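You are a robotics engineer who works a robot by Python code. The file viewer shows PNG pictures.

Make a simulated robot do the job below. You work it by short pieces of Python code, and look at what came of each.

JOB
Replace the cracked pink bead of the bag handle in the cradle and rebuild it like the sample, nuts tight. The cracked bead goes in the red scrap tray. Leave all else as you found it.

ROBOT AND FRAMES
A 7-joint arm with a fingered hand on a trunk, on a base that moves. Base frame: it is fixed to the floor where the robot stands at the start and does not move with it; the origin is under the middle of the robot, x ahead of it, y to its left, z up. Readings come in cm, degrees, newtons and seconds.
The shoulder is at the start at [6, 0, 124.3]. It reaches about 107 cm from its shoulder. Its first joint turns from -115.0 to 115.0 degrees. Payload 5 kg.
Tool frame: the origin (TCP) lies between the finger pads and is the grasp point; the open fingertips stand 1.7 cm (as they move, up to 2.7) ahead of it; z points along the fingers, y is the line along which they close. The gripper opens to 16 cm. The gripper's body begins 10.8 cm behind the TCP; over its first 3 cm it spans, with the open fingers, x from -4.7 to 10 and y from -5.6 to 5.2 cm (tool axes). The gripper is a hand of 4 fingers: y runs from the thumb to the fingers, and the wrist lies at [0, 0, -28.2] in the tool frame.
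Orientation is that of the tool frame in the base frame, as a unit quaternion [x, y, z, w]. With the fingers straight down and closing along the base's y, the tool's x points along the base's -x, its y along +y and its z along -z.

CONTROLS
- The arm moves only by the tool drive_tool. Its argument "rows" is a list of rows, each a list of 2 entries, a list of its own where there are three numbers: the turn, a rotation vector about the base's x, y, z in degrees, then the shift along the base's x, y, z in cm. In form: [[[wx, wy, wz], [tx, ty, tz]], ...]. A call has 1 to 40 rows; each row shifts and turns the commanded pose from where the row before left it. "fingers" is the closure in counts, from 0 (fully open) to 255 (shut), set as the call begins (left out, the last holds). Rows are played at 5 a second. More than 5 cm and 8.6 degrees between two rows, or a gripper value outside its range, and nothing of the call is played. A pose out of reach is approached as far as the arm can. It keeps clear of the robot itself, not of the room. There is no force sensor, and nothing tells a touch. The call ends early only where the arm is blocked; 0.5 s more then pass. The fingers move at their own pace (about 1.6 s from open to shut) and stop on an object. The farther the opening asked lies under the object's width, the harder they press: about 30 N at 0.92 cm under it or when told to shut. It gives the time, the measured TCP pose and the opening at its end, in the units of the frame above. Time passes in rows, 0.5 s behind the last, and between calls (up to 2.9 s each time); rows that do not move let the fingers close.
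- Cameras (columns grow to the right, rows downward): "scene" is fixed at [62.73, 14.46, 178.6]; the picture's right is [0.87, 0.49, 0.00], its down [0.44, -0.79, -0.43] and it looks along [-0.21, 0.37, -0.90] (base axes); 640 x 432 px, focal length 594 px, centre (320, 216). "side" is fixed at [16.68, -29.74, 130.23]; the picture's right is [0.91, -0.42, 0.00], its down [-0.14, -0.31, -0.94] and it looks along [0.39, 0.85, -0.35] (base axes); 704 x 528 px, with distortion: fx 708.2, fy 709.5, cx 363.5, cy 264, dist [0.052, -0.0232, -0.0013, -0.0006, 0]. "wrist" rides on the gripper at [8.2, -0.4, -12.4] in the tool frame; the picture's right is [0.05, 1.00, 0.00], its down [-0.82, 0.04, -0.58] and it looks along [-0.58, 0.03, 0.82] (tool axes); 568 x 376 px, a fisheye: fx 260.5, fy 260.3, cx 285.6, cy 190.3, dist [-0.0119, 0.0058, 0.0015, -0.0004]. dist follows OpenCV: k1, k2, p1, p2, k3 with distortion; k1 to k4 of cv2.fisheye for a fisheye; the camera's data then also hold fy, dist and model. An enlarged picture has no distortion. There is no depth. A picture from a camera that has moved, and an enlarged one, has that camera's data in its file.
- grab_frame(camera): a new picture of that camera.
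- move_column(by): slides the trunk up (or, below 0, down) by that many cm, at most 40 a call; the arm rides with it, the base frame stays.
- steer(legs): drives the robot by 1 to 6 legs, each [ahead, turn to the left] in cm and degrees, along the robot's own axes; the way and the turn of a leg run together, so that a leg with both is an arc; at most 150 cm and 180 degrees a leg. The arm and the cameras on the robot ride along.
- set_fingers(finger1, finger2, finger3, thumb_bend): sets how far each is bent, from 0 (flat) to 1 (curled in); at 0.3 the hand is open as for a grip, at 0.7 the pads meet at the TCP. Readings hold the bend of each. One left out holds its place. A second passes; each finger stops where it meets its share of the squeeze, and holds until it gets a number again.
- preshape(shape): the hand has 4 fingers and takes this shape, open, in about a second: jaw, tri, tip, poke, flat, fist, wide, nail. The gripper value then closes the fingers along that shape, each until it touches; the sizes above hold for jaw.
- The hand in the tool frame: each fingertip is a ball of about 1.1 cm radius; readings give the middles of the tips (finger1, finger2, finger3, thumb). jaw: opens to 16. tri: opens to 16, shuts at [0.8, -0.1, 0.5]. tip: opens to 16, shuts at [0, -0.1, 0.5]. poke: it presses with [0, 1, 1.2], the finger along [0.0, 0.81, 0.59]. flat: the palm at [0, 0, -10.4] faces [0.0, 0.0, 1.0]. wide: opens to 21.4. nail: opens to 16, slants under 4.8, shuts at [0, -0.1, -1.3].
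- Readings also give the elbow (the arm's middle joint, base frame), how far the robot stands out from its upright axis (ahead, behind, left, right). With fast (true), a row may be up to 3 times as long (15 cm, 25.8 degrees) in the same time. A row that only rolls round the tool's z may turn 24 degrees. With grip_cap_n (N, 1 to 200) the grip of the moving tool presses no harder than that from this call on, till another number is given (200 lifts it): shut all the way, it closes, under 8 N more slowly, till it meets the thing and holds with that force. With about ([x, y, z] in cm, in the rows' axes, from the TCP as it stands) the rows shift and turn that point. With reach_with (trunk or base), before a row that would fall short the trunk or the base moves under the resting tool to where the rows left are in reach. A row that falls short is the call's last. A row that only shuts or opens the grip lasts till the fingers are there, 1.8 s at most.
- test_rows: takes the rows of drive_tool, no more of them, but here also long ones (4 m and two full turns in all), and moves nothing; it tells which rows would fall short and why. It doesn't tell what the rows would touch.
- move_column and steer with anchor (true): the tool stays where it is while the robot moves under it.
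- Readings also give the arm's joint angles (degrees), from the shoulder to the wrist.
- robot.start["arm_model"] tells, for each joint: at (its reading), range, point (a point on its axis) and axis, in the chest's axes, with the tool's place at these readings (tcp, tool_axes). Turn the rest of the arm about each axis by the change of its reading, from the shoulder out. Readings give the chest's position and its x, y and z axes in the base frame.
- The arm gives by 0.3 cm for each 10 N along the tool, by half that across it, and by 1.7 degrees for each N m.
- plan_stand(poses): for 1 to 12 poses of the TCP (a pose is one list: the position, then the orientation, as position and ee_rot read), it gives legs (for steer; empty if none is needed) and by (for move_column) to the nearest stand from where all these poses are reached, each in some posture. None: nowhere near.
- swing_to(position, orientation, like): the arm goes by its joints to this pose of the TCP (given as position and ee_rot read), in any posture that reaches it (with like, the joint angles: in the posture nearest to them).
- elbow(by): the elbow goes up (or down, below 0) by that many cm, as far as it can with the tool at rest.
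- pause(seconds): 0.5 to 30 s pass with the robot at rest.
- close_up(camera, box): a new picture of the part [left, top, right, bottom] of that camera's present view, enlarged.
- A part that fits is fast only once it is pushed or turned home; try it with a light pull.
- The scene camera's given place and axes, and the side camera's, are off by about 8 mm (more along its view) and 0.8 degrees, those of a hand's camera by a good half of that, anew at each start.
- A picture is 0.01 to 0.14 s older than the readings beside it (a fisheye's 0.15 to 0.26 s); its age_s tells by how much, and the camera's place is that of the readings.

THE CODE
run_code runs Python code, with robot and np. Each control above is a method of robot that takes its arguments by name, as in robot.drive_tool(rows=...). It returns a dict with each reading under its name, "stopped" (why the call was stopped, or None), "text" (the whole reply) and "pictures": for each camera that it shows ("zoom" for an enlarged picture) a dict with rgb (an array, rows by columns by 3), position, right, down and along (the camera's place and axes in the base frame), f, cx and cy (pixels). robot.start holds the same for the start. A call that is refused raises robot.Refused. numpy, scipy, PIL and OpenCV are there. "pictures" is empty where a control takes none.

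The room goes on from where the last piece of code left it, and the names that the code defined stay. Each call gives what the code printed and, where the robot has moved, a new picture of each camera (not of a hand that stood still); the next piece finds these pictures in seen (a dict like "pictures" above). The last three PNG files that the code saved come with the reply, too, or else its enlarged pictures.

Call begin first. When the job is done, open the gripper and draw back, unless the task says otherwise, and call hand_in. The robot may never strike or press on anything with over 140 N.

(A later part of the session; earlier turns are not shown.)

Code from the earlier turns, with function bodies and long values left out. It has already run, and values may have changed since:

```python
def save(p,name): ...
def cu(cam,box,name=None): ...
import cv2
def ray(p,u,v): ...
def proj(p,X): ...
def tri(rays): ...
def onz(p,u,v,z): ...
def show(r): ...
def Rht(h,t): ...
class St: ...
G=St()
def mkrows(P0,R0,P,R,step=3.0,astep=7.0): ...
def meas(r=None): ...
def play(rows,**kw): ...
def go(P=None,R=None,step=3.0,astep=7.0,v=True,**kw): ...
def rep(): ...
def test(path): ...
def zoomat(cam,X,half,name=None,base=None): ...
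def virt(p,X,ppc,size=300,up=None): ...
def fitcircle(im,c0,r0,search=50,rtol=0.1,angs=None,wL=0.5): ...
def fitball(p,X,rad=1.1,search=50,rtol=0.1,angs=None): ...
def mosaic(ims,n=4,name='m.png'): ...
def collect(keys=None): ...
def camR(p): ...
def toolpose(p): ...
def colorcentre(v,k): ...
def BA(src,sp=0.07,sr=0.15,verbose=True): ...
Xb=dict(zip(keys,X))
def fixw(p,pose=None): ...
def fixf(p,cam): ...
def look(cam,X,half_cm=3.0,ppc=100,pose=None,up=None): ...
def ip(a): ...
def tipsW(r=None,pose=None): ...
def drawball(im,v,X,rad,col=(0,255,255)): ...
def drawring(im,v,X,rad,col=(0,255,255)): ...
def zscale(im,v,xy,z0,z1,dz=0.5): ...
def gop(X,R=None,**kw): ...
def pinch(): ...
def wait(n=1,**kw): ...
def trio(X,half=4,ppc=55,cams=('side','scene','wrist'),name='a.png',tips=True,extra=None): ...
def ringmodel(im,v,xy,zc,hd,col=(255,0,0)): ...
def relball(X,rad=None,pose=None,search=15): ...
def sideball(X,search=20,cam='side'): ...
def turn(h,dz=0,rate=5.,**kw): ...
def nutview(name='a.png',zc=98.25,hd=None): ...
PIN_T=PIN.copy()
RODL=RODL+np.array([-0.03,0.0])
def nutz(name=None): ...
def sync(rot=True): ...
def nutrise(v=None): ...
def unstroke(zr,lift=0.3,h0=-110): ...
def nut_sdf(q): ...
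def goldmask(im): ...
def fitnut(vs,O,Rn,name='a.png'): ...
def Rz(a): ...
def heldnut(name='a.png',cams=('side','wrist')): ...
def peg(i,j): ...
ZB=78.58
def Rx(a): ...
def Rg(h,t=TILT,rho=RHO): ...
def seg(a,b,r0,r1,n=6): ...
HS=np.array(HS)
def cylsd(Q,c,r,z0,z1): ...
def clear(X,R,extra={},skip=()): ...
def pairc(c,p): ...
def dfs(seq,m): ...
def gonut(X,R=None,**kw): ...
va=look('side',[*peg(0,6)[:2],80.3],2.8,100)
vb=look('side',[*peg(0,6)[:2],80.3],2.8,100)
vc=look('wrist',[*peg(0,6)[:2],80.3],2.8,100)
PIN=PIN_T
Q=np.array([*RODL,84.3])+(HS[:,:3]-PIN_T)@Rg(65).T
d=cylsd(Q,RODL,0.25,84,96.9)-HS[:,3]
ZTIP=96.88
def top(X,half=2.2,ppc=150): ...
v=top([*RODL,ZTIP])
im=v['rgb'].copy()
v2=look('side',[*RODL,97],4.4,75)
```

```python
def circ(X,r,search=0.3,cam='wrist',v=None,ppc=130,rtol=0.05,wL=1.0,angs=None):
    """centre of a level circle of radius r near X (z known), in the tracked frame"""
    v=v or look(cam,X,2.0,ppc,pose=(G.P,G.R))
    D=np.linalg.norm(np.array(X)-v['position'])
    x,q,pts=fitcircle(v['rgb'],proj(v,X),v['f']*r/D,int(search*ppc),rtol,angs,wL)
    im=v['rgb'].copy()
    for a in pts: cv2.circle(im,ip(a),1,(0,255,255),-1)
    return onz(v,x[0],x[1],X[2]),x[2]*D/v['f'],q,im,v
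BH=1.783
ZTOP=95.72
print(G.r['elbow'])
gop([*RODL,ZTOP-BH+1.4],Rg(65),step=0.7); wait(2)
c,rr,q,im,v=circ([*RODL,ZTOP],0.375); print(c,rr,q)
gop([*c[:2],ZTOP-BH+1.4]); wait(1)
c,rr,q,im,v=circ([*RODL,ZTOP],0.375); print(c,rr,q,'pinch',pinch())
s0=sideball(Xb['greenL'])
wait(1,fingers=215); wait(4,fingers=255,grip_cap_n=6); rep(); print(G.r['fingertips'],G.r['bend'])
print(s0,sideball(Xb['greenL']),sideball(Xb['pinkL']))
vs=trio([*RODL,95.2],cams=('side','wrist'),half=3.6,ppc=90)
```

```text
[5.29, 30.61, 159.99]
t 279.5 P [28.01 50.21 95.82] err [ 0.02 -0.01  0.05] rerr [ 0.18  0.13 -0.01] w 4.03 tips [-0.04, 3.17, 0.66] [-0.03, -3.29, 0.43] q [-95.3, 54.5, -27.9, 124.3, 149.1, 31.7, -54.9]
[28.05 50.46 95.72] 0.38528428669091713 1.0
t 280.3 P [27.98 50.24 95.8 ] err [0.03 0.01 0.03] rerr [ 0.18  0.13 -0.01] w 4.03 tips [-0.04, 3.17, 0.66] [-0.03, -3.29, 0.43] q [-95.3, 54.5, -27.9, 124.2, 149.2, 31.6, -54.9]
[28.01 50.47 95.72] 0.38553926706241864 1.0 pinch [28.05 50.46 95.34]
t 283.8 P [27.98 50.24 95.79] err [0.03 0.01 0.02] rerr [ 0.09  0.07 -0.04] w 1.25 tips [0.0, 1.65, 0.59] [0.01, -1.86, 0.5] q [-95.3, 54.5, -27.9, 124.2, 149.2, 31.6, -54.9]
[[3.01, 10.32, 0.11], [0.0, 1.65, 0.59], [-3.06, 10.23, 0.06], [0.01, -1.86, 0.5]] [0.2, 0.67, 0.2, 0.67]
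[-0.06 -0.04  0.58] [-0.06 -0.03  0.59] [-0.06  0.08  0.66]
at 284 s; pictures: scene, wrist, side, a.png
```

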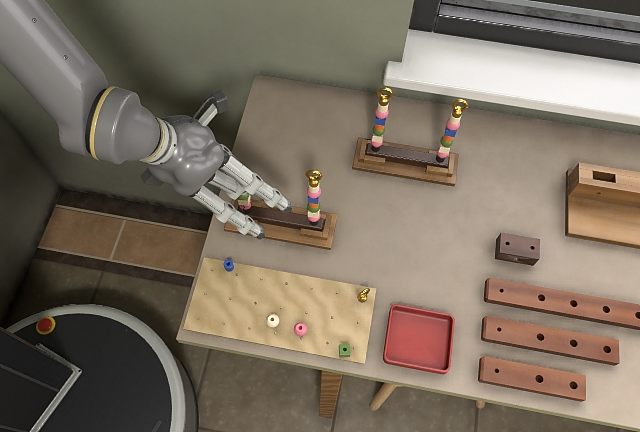

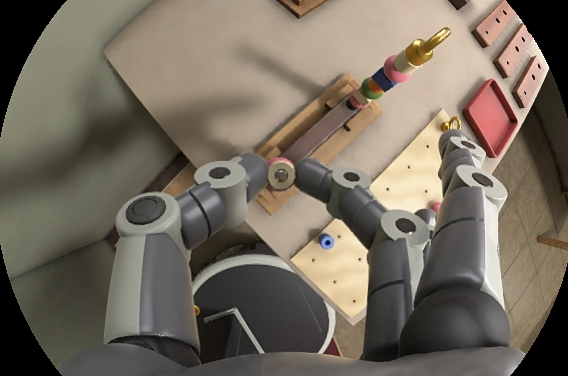

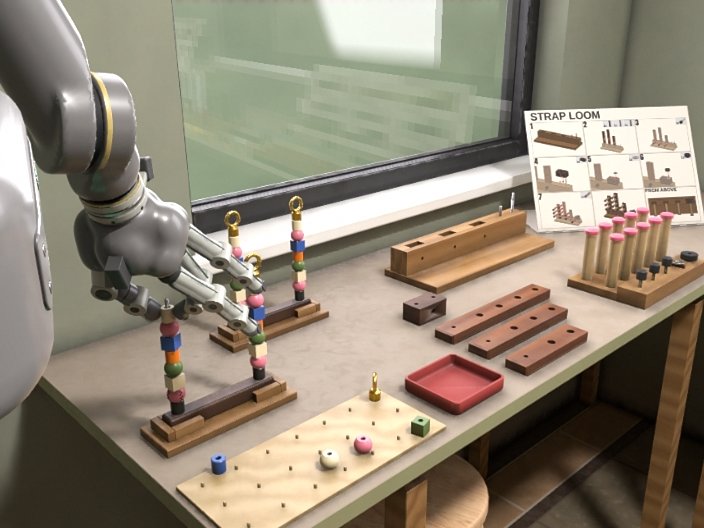

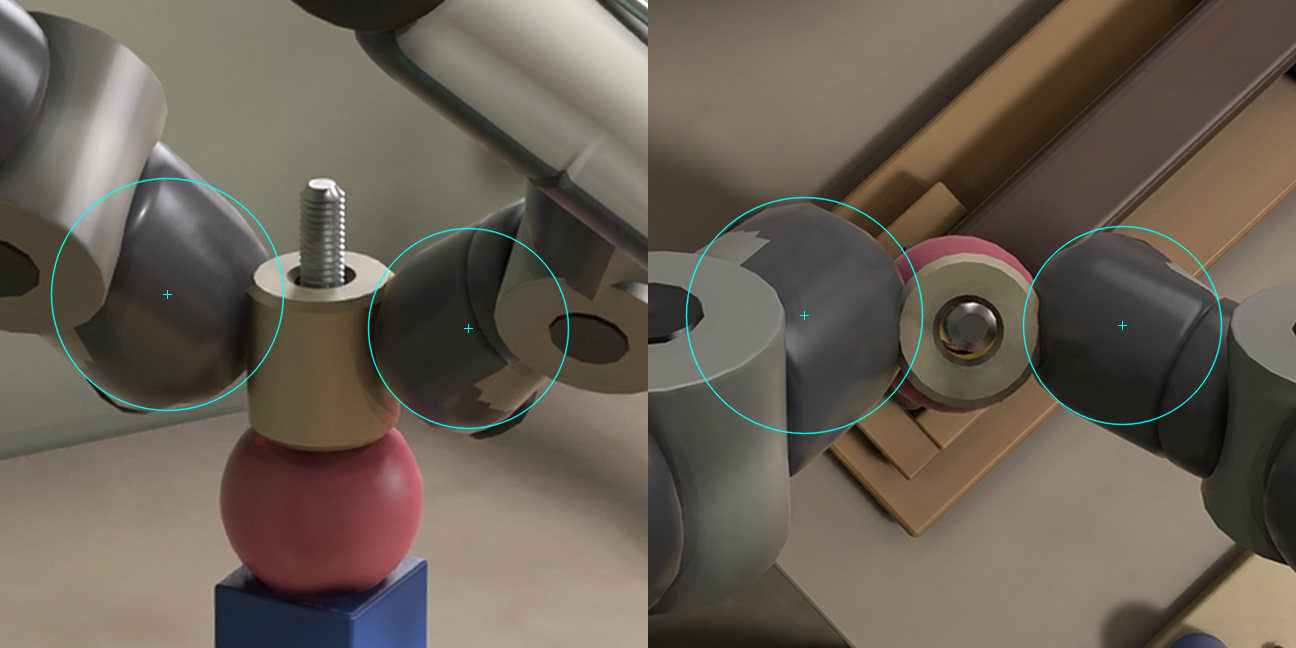

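```python
wait(4,fingers=238); print('238',G.r['gripper_width'],G.r['fingertips'],G.r['bend'])
wait(8); print('238 later',G.r['gripper_width'],G.r['fingertips'],G.r['bend'])
G.r=robot.set_fingers(finger1=0.0,finger3=0.0); print('set',G.r['gripper_width'],G.r['fingertips'],G.r['bend'])
wait(8); print('later',G.r['gripper_width'],G.r['fingertips'],G.r['bend']); print(G.r['text'])
vs=trio([*RODL,95.2],cams=('side','wrist'),half=3.6,ppc=90)
```

```text
238 1.25 [[3.01, 9.62, 0.37], [0.0, 1.65, 0.59], [-3.09, 9.48, 0.52], [0.01, -1.86, 0.5]] [0.26, 0.67, 0.27, 0.67]
238 later 1.25 [[3.01, 9.62, 0.37], [0.0, 1.65, 0.59], [-3.09, 9.48, 0.52], [0.01, -1.86, 0.5]] [0.26, 0.67, 0.27, 0.67]
set 11.41 [[2.99, 10.67, -0.1], [-0.05, 1.71, 0.67], [-3.02, 10.55, -0.09], [0.01, -1.82, 0.41]] [0.17, 0.67, 0.17, 0.67]
later 11.58 [[3.04, 10.92, -0.25], [-0.05, 1.71, 0.67], [-3.05, 10.8, -0.27], [0.01, -1.82, 0.41]] [0.15, 0.67, 0.15, 0.67]
t: 289.1
position: [27.98, 50.24, 95.8]
ee_rot: [0.816, 0.512, 0.237, -0.126]
gripper_width: 11.58
shape: fingers
bend: [0.15, 0.67, 0.15, 0.67]
fingertips: [[3.04, 10.92, -0.25], [-0.05, 1.71, 0.67], [-3.05, 10.8, -0.27], [0.01, -1.82, 0.41]]
joint angles: [-95.3, 54.5, -27.9, 124.2, 149.2, 31.6, -54.9]
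elbow: [5.1, 33.47, 155.63]
joints allow a turn about the tool's z of: [240.0, -40.0]
trunk travel left (down, up): [-97.1, 1.9]
robot x, y, heading: [-0.07, -0.07, 0.1]
stands out: [40.5, 30.2, 53.2, 34.5]
chest position: [0.1, 0.02, 136.24]
chest axes: [[1.0, 0.0, 0.0], [0.0, 1.0, -0.0003], [0.0, 0.0003, 1.0]]
at 289 s; pictures: scene, wrist, side, a.png
```

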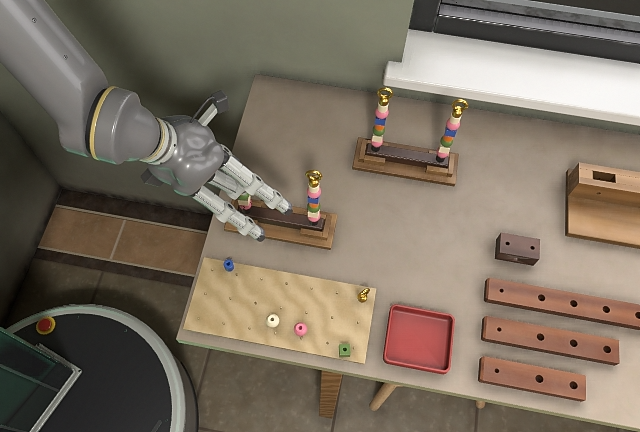

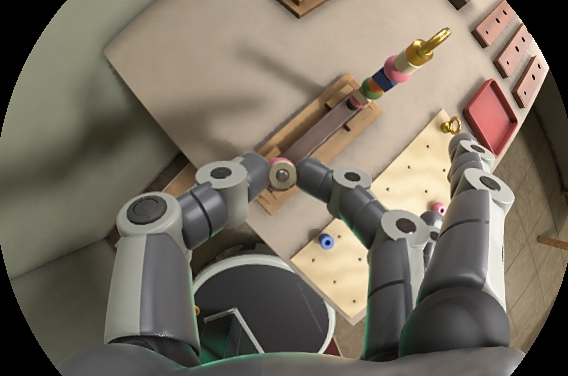

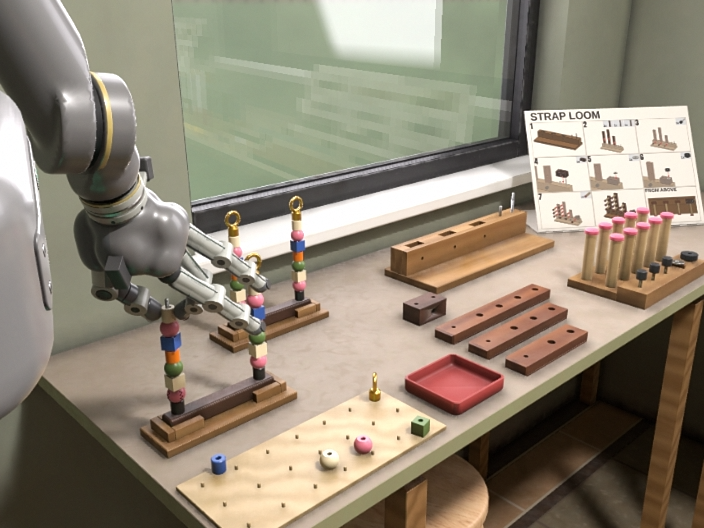

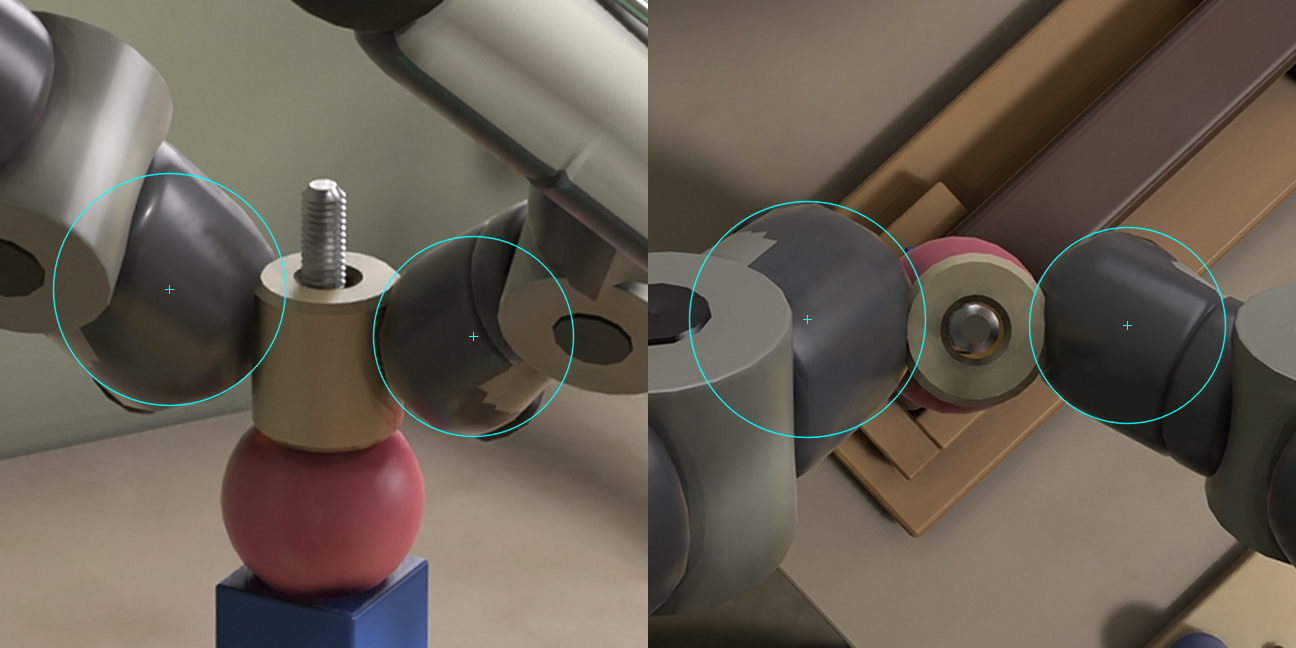

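```python
G.r=robot.pause(seconds=4); print('later',G.r['fingertips'],G.r['bend'])
G.r=robot.set_fingers(finger1=0.0,finger3=0.0); print('set',G.r['fingertips'],G.r['bend'])
wait(3,fingers=190); print(G.r['shape'],G.r['gripper_width'],G.r['fingertips'],G.r['bend'])
print(sideball(Xb['greenL']),sideball(Xb['pinkL']))
```

```text
later [[3.04, 10.92, -0.25], [-0.05, 1.71, 0.67], [-3.05, 10.8, -0.27], [0.01, -1.82, 0.41]] [0.15, 0.67, 0.15, 0.67]
set [[3.04, 11.69, -0.94], [-0.05, 1.71, 0.67], [-2.98, 11.63, -0.67], [0.01, -1.82, 0.41]] [0.08, 0.67, 0.09, 0.67]
tip 3.86 [[2.96, 12.3, -1.32], [-0.02, 3.07, 0.74], [-3.06, 11.92, -1.07], [0.01, -3.26, 0.45]] [0.02, 0.6, 0.05, 0.6]
[-0.05 -0.04  0.59] [-0.06  0.06  0.6 ]
at 296 s; pictures: scene, wrist, side, 488_zoom.png, 489_zoom.png
```

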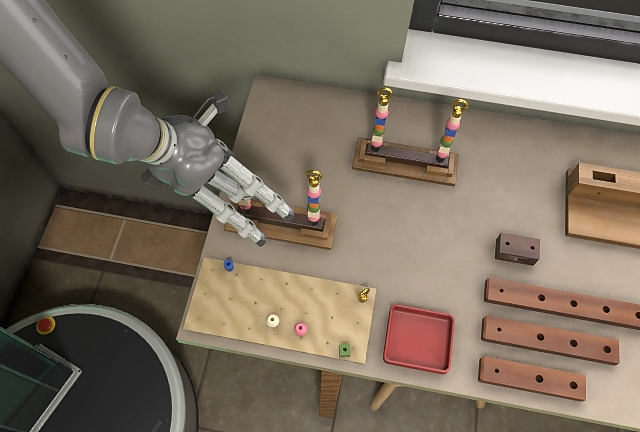

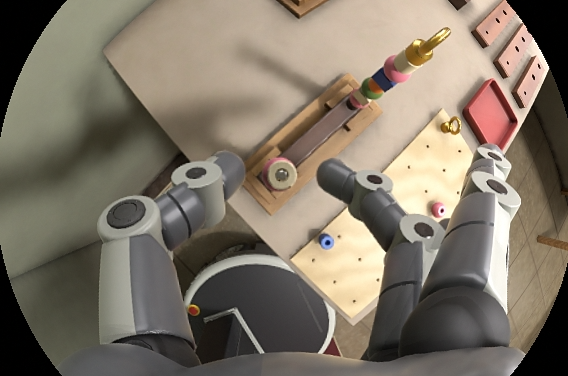

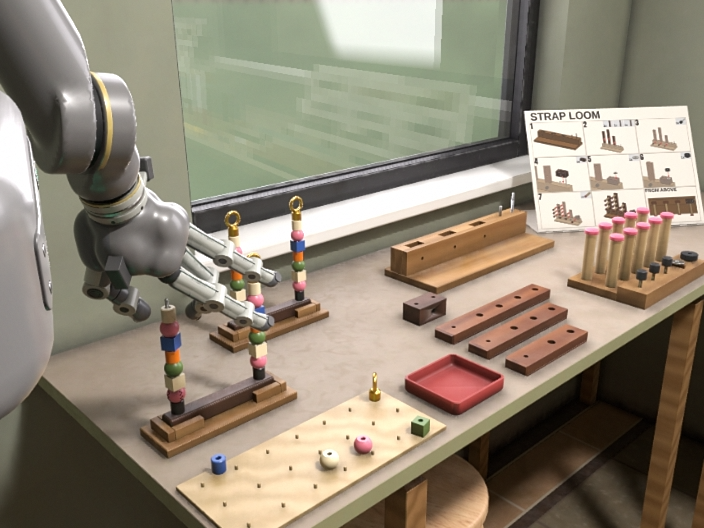

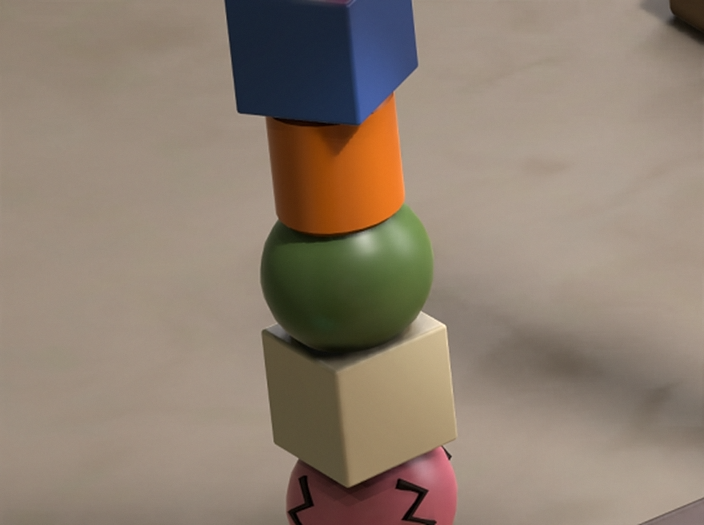

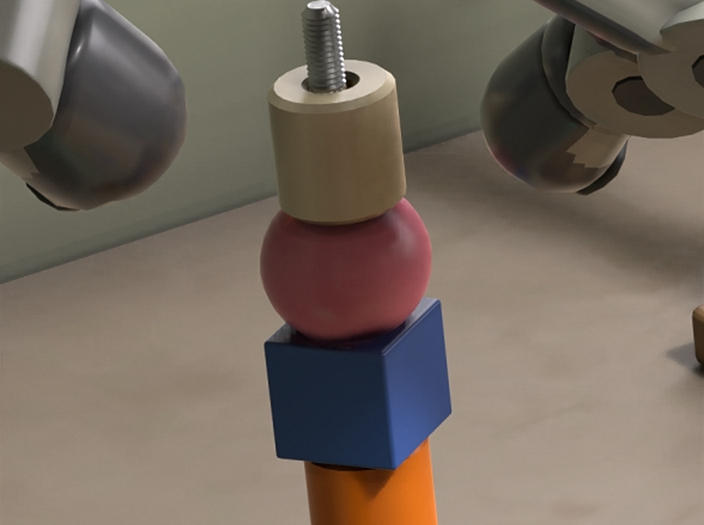

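```python
def grip(cap=6,pre=212,back=2):
    wait(1,fingers=pre); wait(3,fingers=255,grip_cap_n=cap); w=G.r['gripper_width']
    for i in range(back): G.r=robot.set_fingers(finger1=0.0,finger3=0.0)
    print('grip w',w,'tips',G.r['fingertips'],G.r['bend'])
def handle(): return sideball(Xb['lowR'])
c,rr,q,im,v=circ([*RODL,ZTOP],0.375); print(c,rr,q,'pinch',pinch())
grip()
go(G.P+[0,0,1.5],step=0.25); print(sideball(Xb['greenL']))
go(G.P+[0,0,2.6],step=0.3); wait(1); print(sideball(Xb['greenL']))
print(pinch())
X=pinch()+[0,0,0.38]
c,rr,q,im,v=circ(X,0.375); print(c-pinch(),rr,q)
v=top(X,1.6,200); v2=look('side',X-[0,0,1.3],3.2,100)
mosaic([v['rgb'],v2['rgb']],2,'a.png')
```

```text
[28.04 50.44 95.72] 0.38584410914246997 1.0 pinch [28.05 50.46 95.34]
grip w 1.15 tips [[3.02, 10.78, 0.01], [-0.09, 1.59, 0.66], [-2.97, 12.34, -1.36], [0.04, -1.94, 0.38]] [0.15, 0.68, 0.03, 0.67]
t 301.9 P [27.98 50.09 97.16] err [ 0.03 -0.14 -0.11] rerr [ 0.09  0.07 -0.04] w 11.59 tips [-0.09, 1.59, 0.66] [0.04, -1.94, 0.38] q [-95.2, 52.2, -28.0, 125.1, 148.6, 30.1, -54.6]
[-0.06 -0.03  0.58]
t 304.0 P [27.96 50.06 99.68] err [ 0.01 -0.17 -0.19] rerr [ 0.09  0.07 -0.04] w 11.59 tips [-0.09, 1.59, 0.66] [0.04, -1.94, 0.38] q [-94.8, 47.7, -28.0, 126.7, 147.6, 27.2, -54.2]
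[-0.06 -0.03  0.6 ]
[28.05 50.46 99.44]
[-0.08 -0.02  0.38] 0.3871656098673326 0.9777777777777777
at 304 s; pictures: scene, wrist, side, a.png
```

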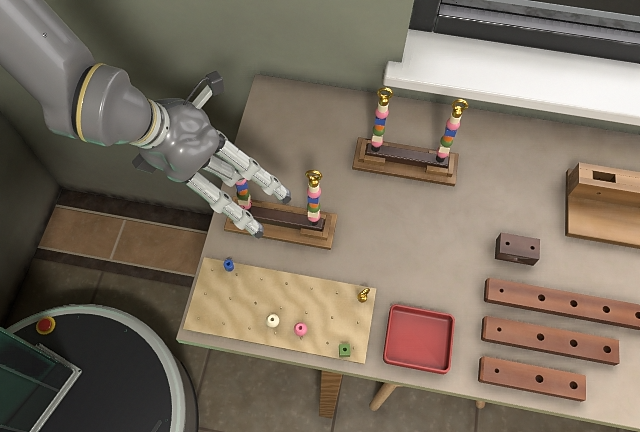

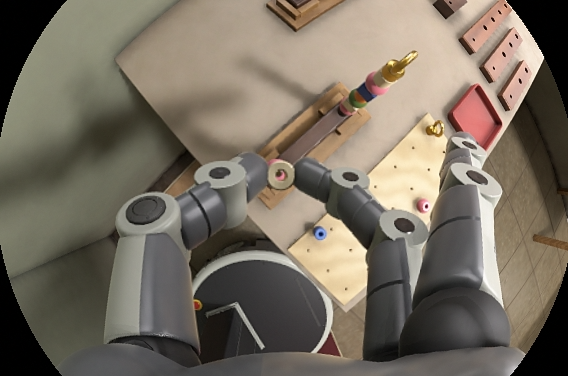

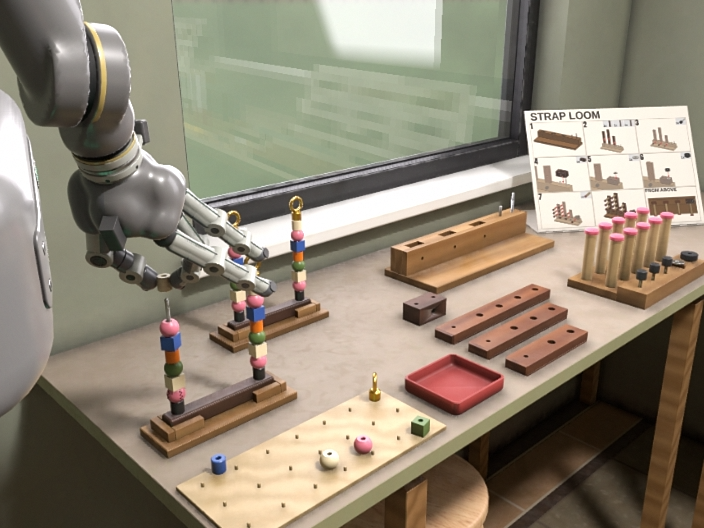

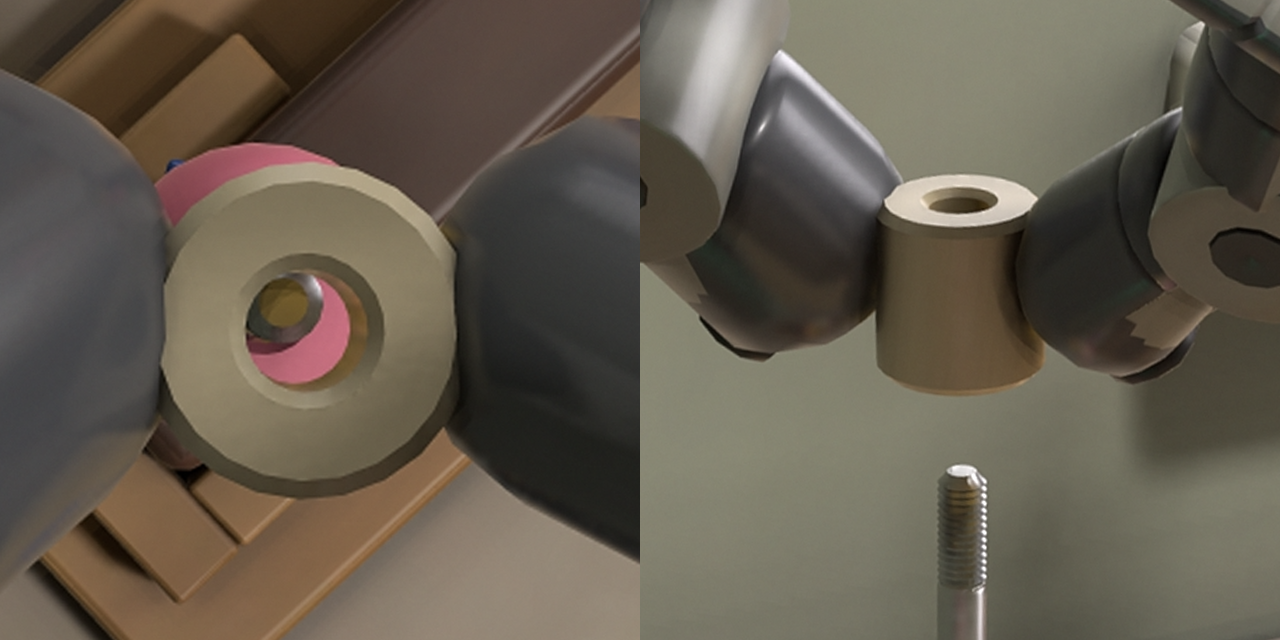

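```python
GH=1.4   # pinch height over the bead's bottom
def held(v=None):
    """top and bottom hole centres of the held bead (tracked frame) from the wrist camera"""
    X=pinch()+[0,0,BH-GH]
    v=v or top(X,1.7,170)
    ct,rt,qt,im,_=circ(X,0.385,search=0.45,v=v,ppc=170,rtol=0.04)
    cb,rb,qb,im2,_=circ(ct-[0,0,BH-0.07],0.315,search=0.17,v=v,ppc=170,rtol=0.04)
    return ct,cb,(round(rt,3),round(qt,2),round(rb,3),round(qb,2)),v
def hover(xy,z,R=None,up=0.6):
    gop([*xy,z+up],R,step=2.0,v=False); gop([*xy,z],step=0.3,v=False); wait(1)
def sight(T,rT,name='a.png',side=True):
    ct,cb,q,v=held(); im=v['rgb'].copy()
    c,rr,qq,_,_=circ(T,rT,search=0.3,v=v,ppc=170,rtol=0.06)
    drawring(im,v,ct,0.385); drawring(im,v,cb,0.315,(0,255,0)); drawring(im,v,c,rT,(255,0,0)); cv2.drawMarker(im,ip(proj(v,T)),(255,255,0),cv2.MARKER_CROSS,8)
    print('top-pinch',ct-pinch(),'tilt(bottom-top)',(cb-ct)[:2],q,'target seen',c,round(rr,3),round(qq,2),'miss',(c-cb)[:2])
    ims=[im]
    if side:
        v2=look('side',pinch()-[0,0,1.2],2.89,100); ims.append(v2['rgb'][:im.shape[0],:im.shape[1]])
    mosaic(ims,len(ims),name); return ct,cb,c,qq
ZPEG=79.11
SPOT={'creamcyl':((1,1),65),'pink':((1,6),72),'blue':((2,2),85),'orange':((2,1),65),'green':((1,0),52),'creamcube':((2,0),65)}
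go(G.P+[0,0,2.5],step=1.2,v=False)
pk=peg(1,1)[:2]
gop([*pk,102],Rg(65),step=2.5,v=False)
hover(pk,ZPEG+0.5+GH); rep(); print(sync())
ct,cb,c,qq=sight([*pk,ZPEG-0.1],0.19)
```

```text
t 310.7 P [33.81 35.19 81.44] err [ 0.01 -0.13  0.  ] rerr [ 0.09  0.07 -0.04] w 11.58 tips [-0.09, 1.59, 0.66] [0.04, -1.94, 0.38] q [-79.7, 79.3, -24.8, 124.6, 145.9, 64.5, -76.9]
(array([-0.01, -0.11, -0.03]), array([ 0.16,  0.13, -0.04]))
top-pinch [-0.08 -0.02  0.38] tilt(bottom-top) [ 0.03 -0.02] (np.float64(0.388), np.float64(0.97), np.float64(0.295), np.float64(0.61)) target seen [33.84 35.63 79.01] 0.173 0.66 miss [-0.01  0.11]
at 311 s; pictures: scene, wrist, side, a.png
```

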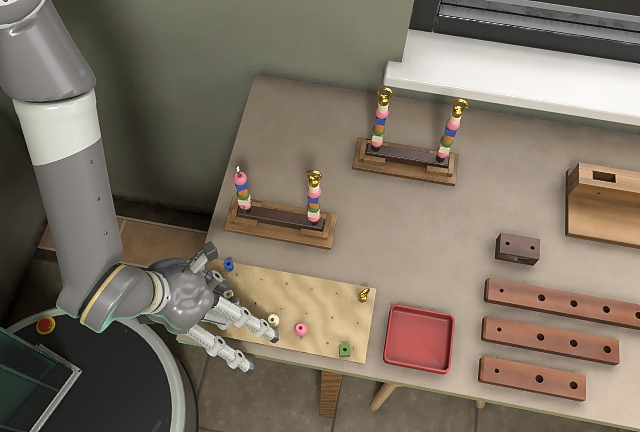

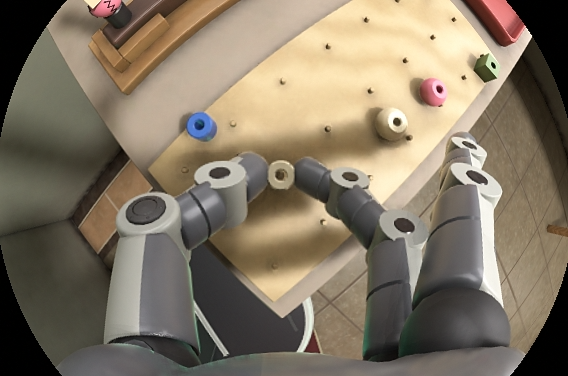

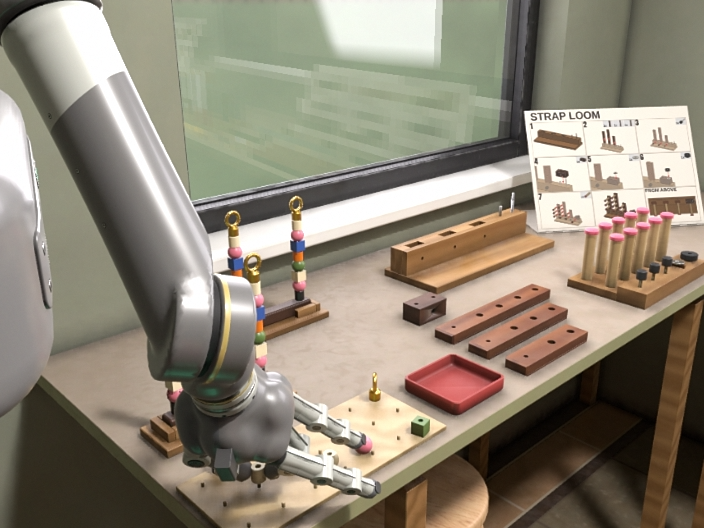

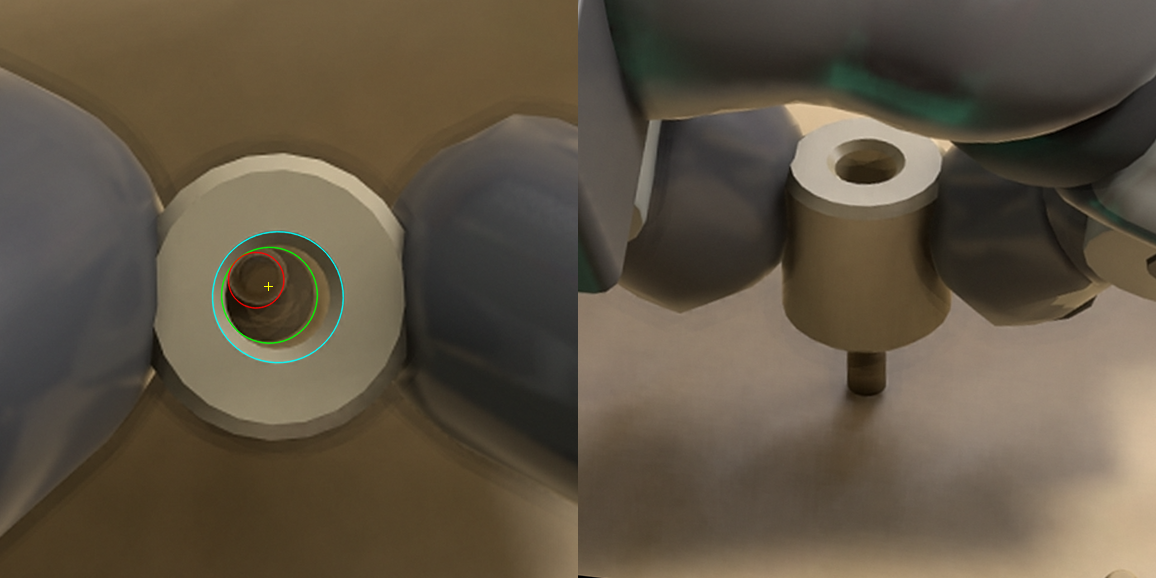

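```python
def setdown(dxy,name='a.png'):
    X=pinch(); xy=X[:2]+dxy
    gop([*xy,X[2]-0.2],v=False); gop([*xy,ZB+GH+0.05],step=0.2,v=False); wait(1); rep()
    va=look('side',[*xy,ZB+1],2.6,90); ct,cb,q,v=held(); print('top-pinch',ct-pinch(),q)
    return va,v
def letgo(xy,va=None,name='a.png'):
    wait(2,fingers=196); 
    go(G.P+[0,0,3.5],step=0.7,v=False); wait(1)
    c,rr,q,im,v=circ([*xy,ZB+BH],0.385,search=0.4); print('bead at',c,round(rr,3),round(q,2))
    vb=look('side',[*xy,ZB+1],2.6,100)
    ims=[cv2.resize(x,(480,480)) for x in ([va['rgb']] if va else [])+[vb['rgb'],im]]
    mosaic(ims,len(ims),name); return c
va,v=setdown((c-cb)[:2])
PARK={}
PARK['creamcyl']=letgo(pk,va)
```

```text
t 313.3 P [33.88 35.41 80.65] err [ 0.1  -0.02  0.19] rerr [ 0.46  0.17 -0.06] w 11.57 tips [0.03, 1.45, 0.7] [0.04, -1.94, 0.38] q [-79.4, 80.3, -24.5, 123.4, 146.1, 64.5, -76.8]
top-pinch [-0.07 -0.02  0.38] (np.float64(0.388), np.float64(0.98), np.float64(0.307), np.float64(0.62))
bead at [33.83 35.72 80.36] 0.388 0.96
at 317 s; pictures: scene, wrist, side, a.png
```

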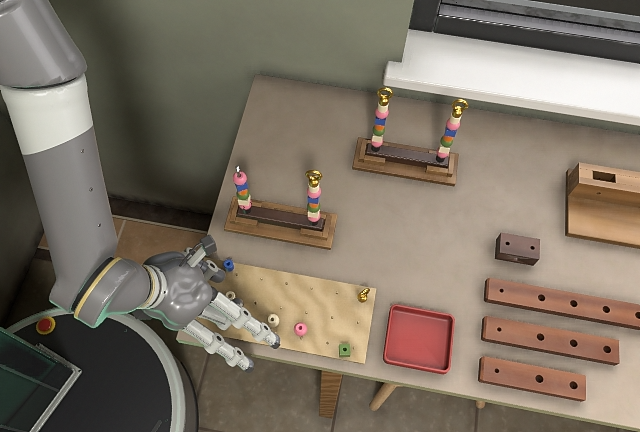

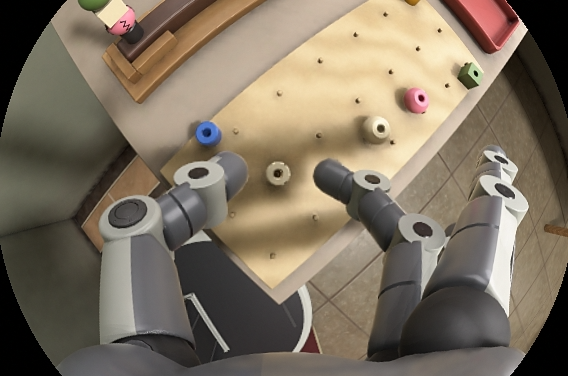

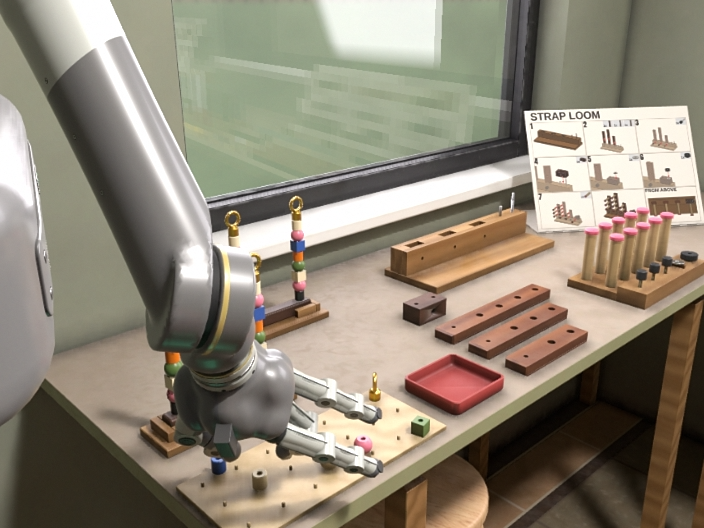

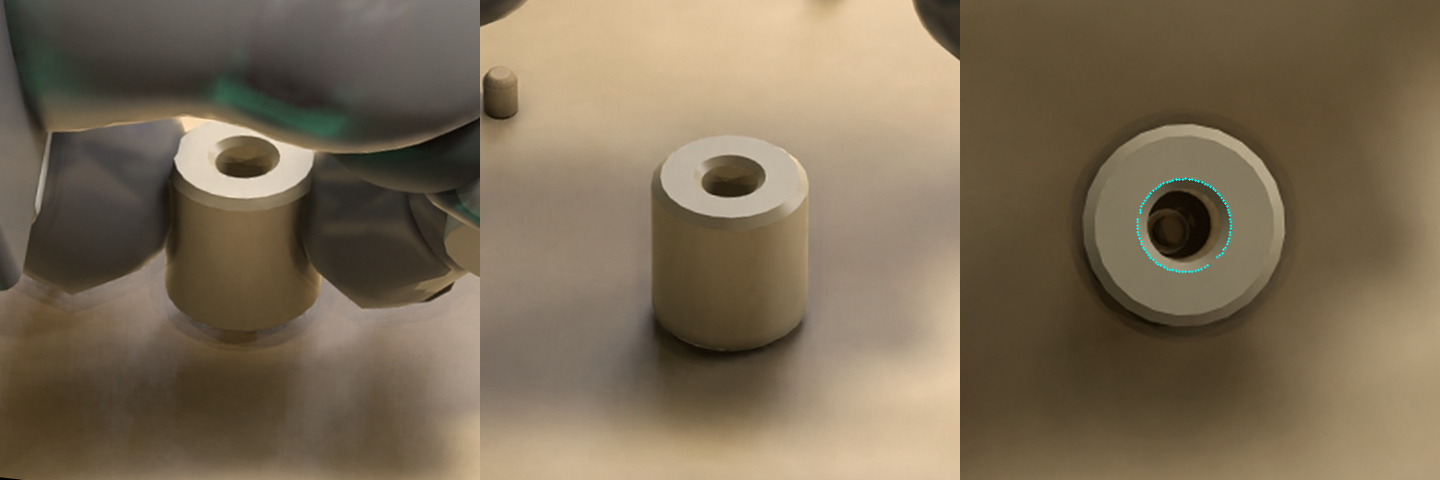

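```python
def mpinch():
    p=robot.grab_frame(camera='wrist')['pictures']['wrist']; P1,R1=toolpose(p); P2,R2=meas()
    return (P1+R1@PIN+P2+R2@PIN)/2
def torod(h=65):
    X=pinch()
    gop([*X[:2],102.5],step=2.5,v=False)
    gop([*RODL,102.5],Rg(h),step=2.5,v=False)
    if G.r['elbow'][2]<163: G.r=robot.elbow(by=8)
    sync(); print('elbow',G.r['elbow'],G.r['joint angles'])
def ztop(k): return ZTOP-k*BH
def approach(k,h=65):
    zg=ztop(k)-BH+GH
    gop([*RODL,max(zg+1.2,98.2)],Rg(h),step=1.0,v=False); gop([*RODL,zg+1.2],step=0.8,v=False); wait(1)
    m=mpinch(); e=m-pinch()
    gop([*(RODL-e[:2]),zg-e[2]],step=0.3,v=False); wait(1)
    m=mpinch(); print('measured pinch',m,'goal',RODL,round(zg,2)); G.P=G.P+(m-pinch())
    return zg
RODL=np.array([28.06,50.46])
torod(); zg=approach(1)
c,rr,q,im,v=circ([*RODL,ztop(1)],0.385); print(c-pinch(),rr,q)
f=relball([*RODL,ztop(1)-BH/2]); print(f['X']-pinch(),f['q'])
vs=trio([*RODL,zg],cams=('side','wrist'),half=3.6,ppc=70,name='b.png')
```

```text
elbow [7.66, 28.31, 163.17] [-89.6, 40.7, -22.6, 128.3, 154.7, 21.3, -62.8]
measured pinch [28.02 50.56 93.6 ] goal [28.06 50.46] 93.55
[-0.07 -0.09  0.34] 0.3847917705652299 0.7444444444444445
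[-0.08 -0.08 -0.7 ] 0.9222222222222223
at 326 s; pictures: scene, wrist, side, b.png
```

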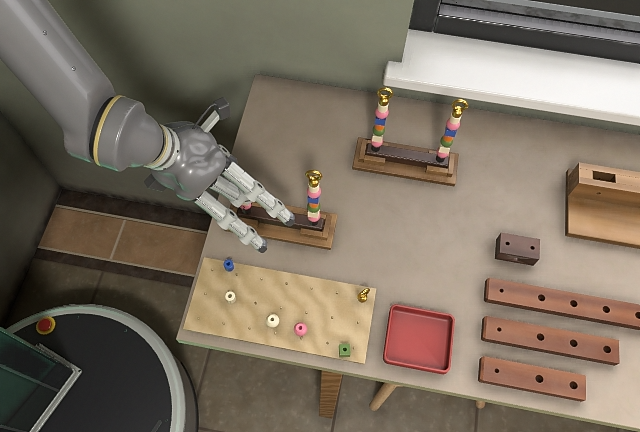

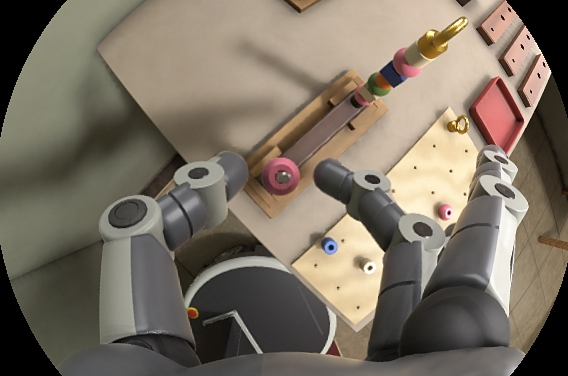

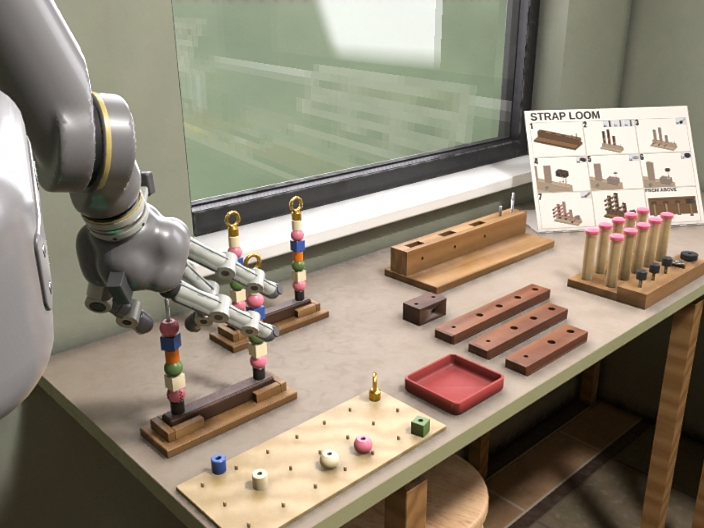

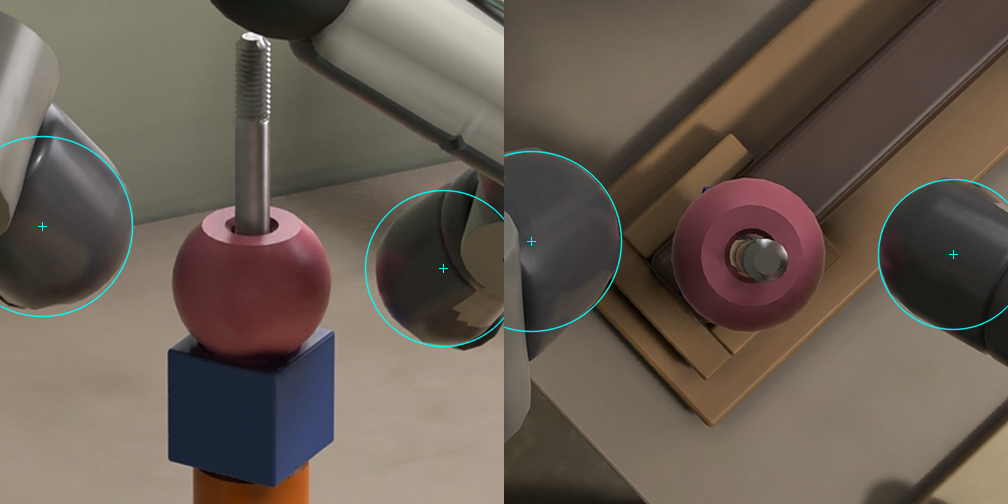

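```python
def lift_off(zg,name='a.png'):
    ref=handle(); zend=ZTIP+GH+1.0; z=zg
    while z<zend-1e-6:
        dz=min(zend-z,1.0 if z==zg else 2.4); go(G.P+[0,0,dz],step=0.3,v=False); z+=dz
        s=handle(); print('z',round(z,1),'handle',s-[*ref[:2],0],end=' | ')
        if s[2]>0.4 and abs(s[1]-ref[1])>0.25: print('HANDLE LIFTS'); return False
    wait(1); print()
    ct,cb,c,qq=sight([*RODL,ZTIP-0.12],0.25,name); return True
go(G.P+[-0.07,-0.08,-0.1],v=False); wait(1)
f=relball([*RODL,ztop(1)-BH/2]); print(f['X']-pinch(),f['q'])
grip()
lift_off(zg)
```

```text
[-0.02  0.02 -0.58] 0.9
grip w 1.75 tips [[3.01, 11.15, -0.42], [-0.09, 1.77, 0.63], [-3.01, 10.91, -0.19], [-0.02, -2.16, 0.4]] [0.12, 0.66, 0.14, 0.66]
z 94.6 handle [0.   0.   0.61] | z 97.0 handle [0.   0.   0.61] | z 99.3 handle [0.   0.   0.59] | 
top-pinch [-0.04 -0.    0.38] tilt(bottom-top) [-0. -0.] (np.float64(0.387), np.float64(0.94), np.float64(0.307), np.float64(0.68)) target seen [27.93 50.37 96.76] 0.259 0.48 miss [ 0.03 -0.11]
at 337 s; pictures: scene, wrist, side, a.png
```

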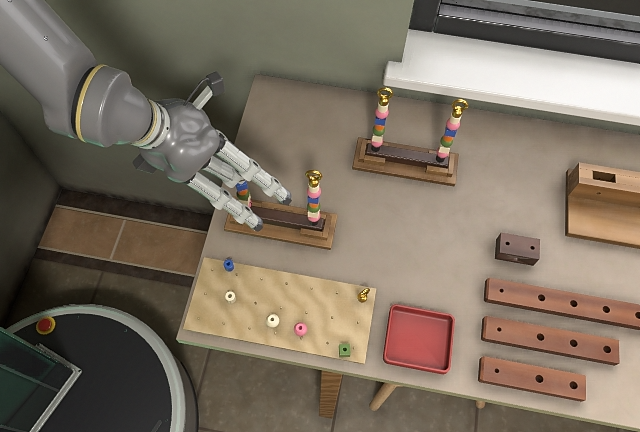

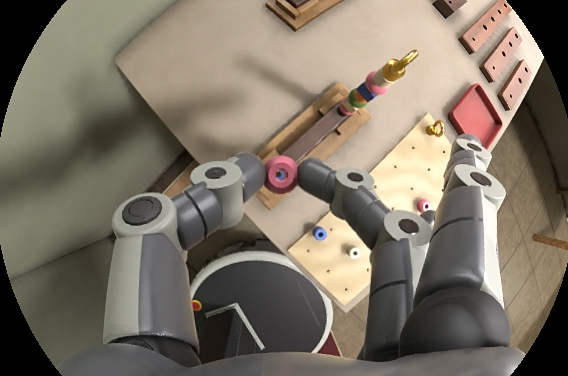

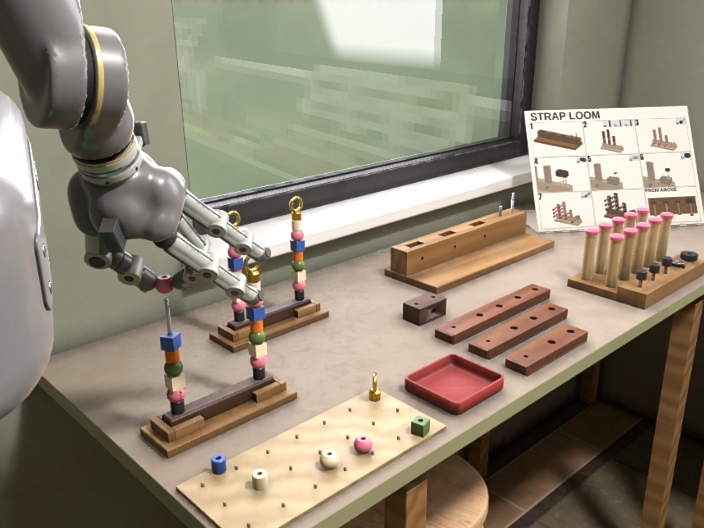

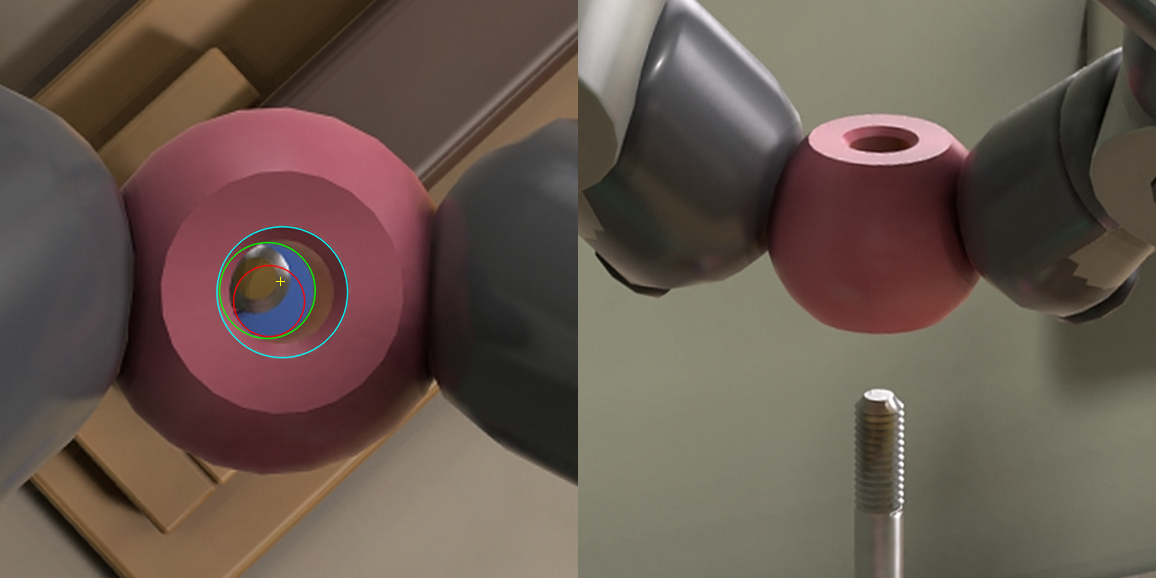

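```python
def topeg(key):
    (i,j),h=SPOT[key]; pk=peg(i,j)[:2]
    X=pinch(); gop([*X[:2],102.8],step=1.2,v=False)
    gop([*pk,102.8],Rg(h),step=2.5,v=False)
    hover(pk,ZPEG+0.5+GH); rep(); print(sync())
    return pk,sight([*pk,ZPEG-0.1],0.18)
pk,(ct,cb,c,qq)=topeg('pink')
```

```text
t 344.8 P [55.18 42.42 81.44] err [ 0.09 -0.06  0.  ] rerr [ 0.27 -0.01 -0.54] w 12.05 tips [-0.09, 1.77, 0.63] [-0.02, -2.16, 0.4] q [-45.6, 76.0, -14.4, 90.9, 114.9, 34.9, -64.7]
(array([ 0.08, -0.08, -0.01]), array([ 0.27,  0.06, -0.5 ]))
top-pinch [-0.03  0.    0.38] tilt(bottom-top) [ 0.08 -0.03] (np.float64(0.387), np.float64(0.97), np.float64(0.341), np.float64(0.97)) target seen [55.13 42.85 79.01] 0.167 0.53 miss [-0.09  0.15]
at 345 s; pictures: scene, wrist, side, a.png
```

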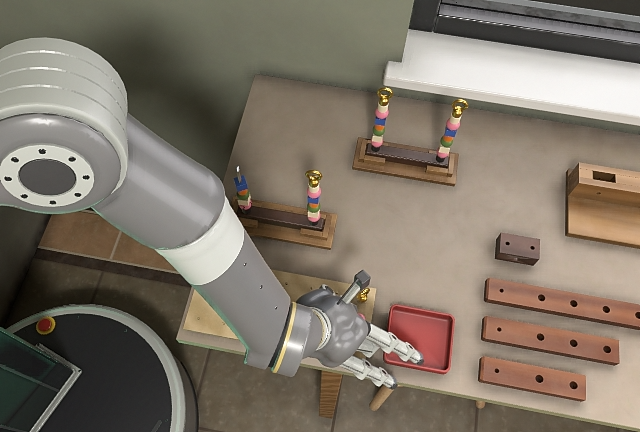

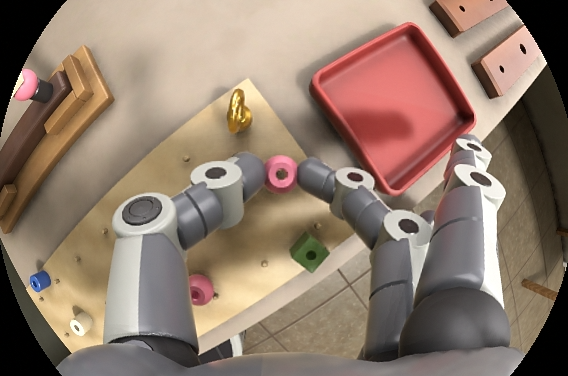

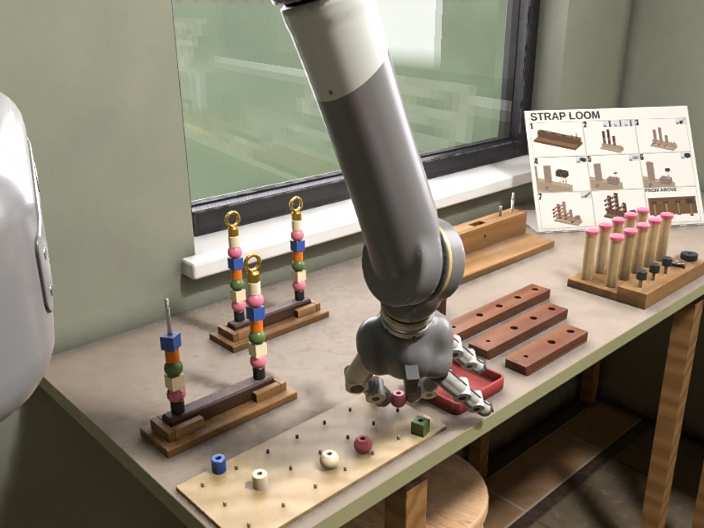

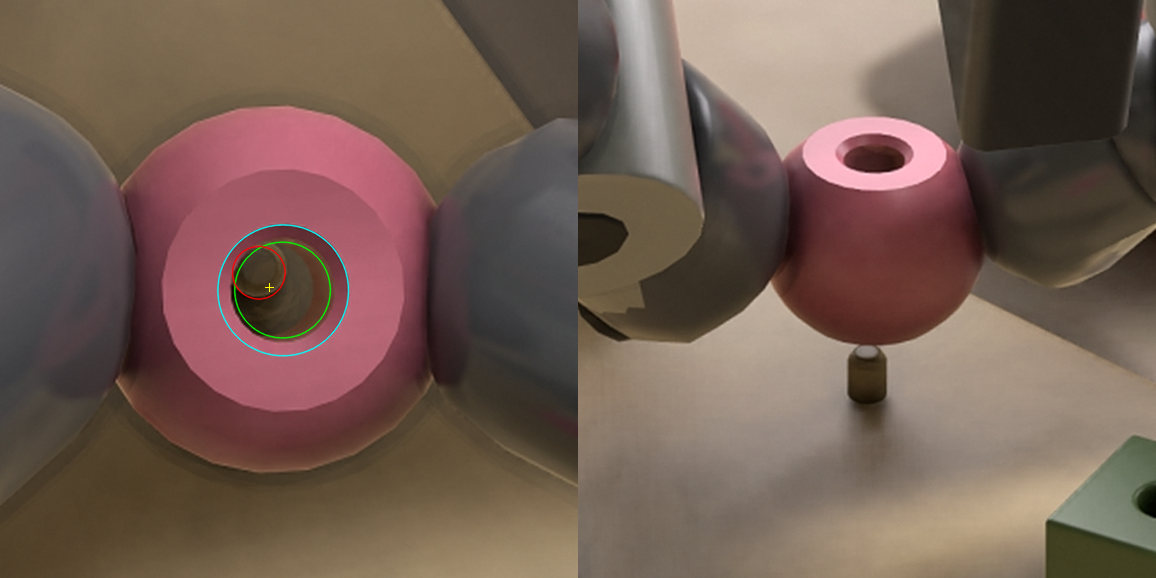

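```python
print((c-ct)[:2])
va,v=setdown((c-ct)[:2])
PARK['pink']=letgo(pk,va,'b.png')
torod()
gop([*RODL,98.5],Rg(65),step=1.0); wait(1)
v=top([*RODL,ztop(2)],2.0,140); v2=look('side',[*RODL,88.6],4.0,70)
mosaic([v['rgb'],v2['rgb']],2,'a.png')
```

```text
[-0.01  0.12]
t 347.1 P [55.04 42.45 80.73] err [-0.05 -0.15  0.27] rerr [ 0.2   0.07 -0.07] w 12.03 tips [-0.09, 1.77, 0.63] [0.02, -2.07, 0.46] q [-45.5, 77.3, -14.2, 89.7, 115.0, 35.1, -64.7]
top-pinch [-0.01 -0.02  0.38] (np.float64(0.387), np.float64(0.9), np.float64(0.341), np.float64(1.0))
bead at [55.11 42.83 80.36] 0.389 0.94
elbow [7.91, 28.04, 163.27] [-89.2, 40.9, -22.4, 128.2, 154.8, 21.5, -63.5]
t 358.1 P [28.02 50.38 98.94] err [0.06 0.16 0.01] rerr [ 0.14 -0.06  0.1 ] w 3.73 tips [-0.04, 2.96, 0.64] [-0.07, -3.14, 0.41] q [-92.4, 48.2, -25.2, 125.8, 151.5, 26.7, -58.8]
at 358 s; pictures: scene, wrist, side, b.png, a.png
```

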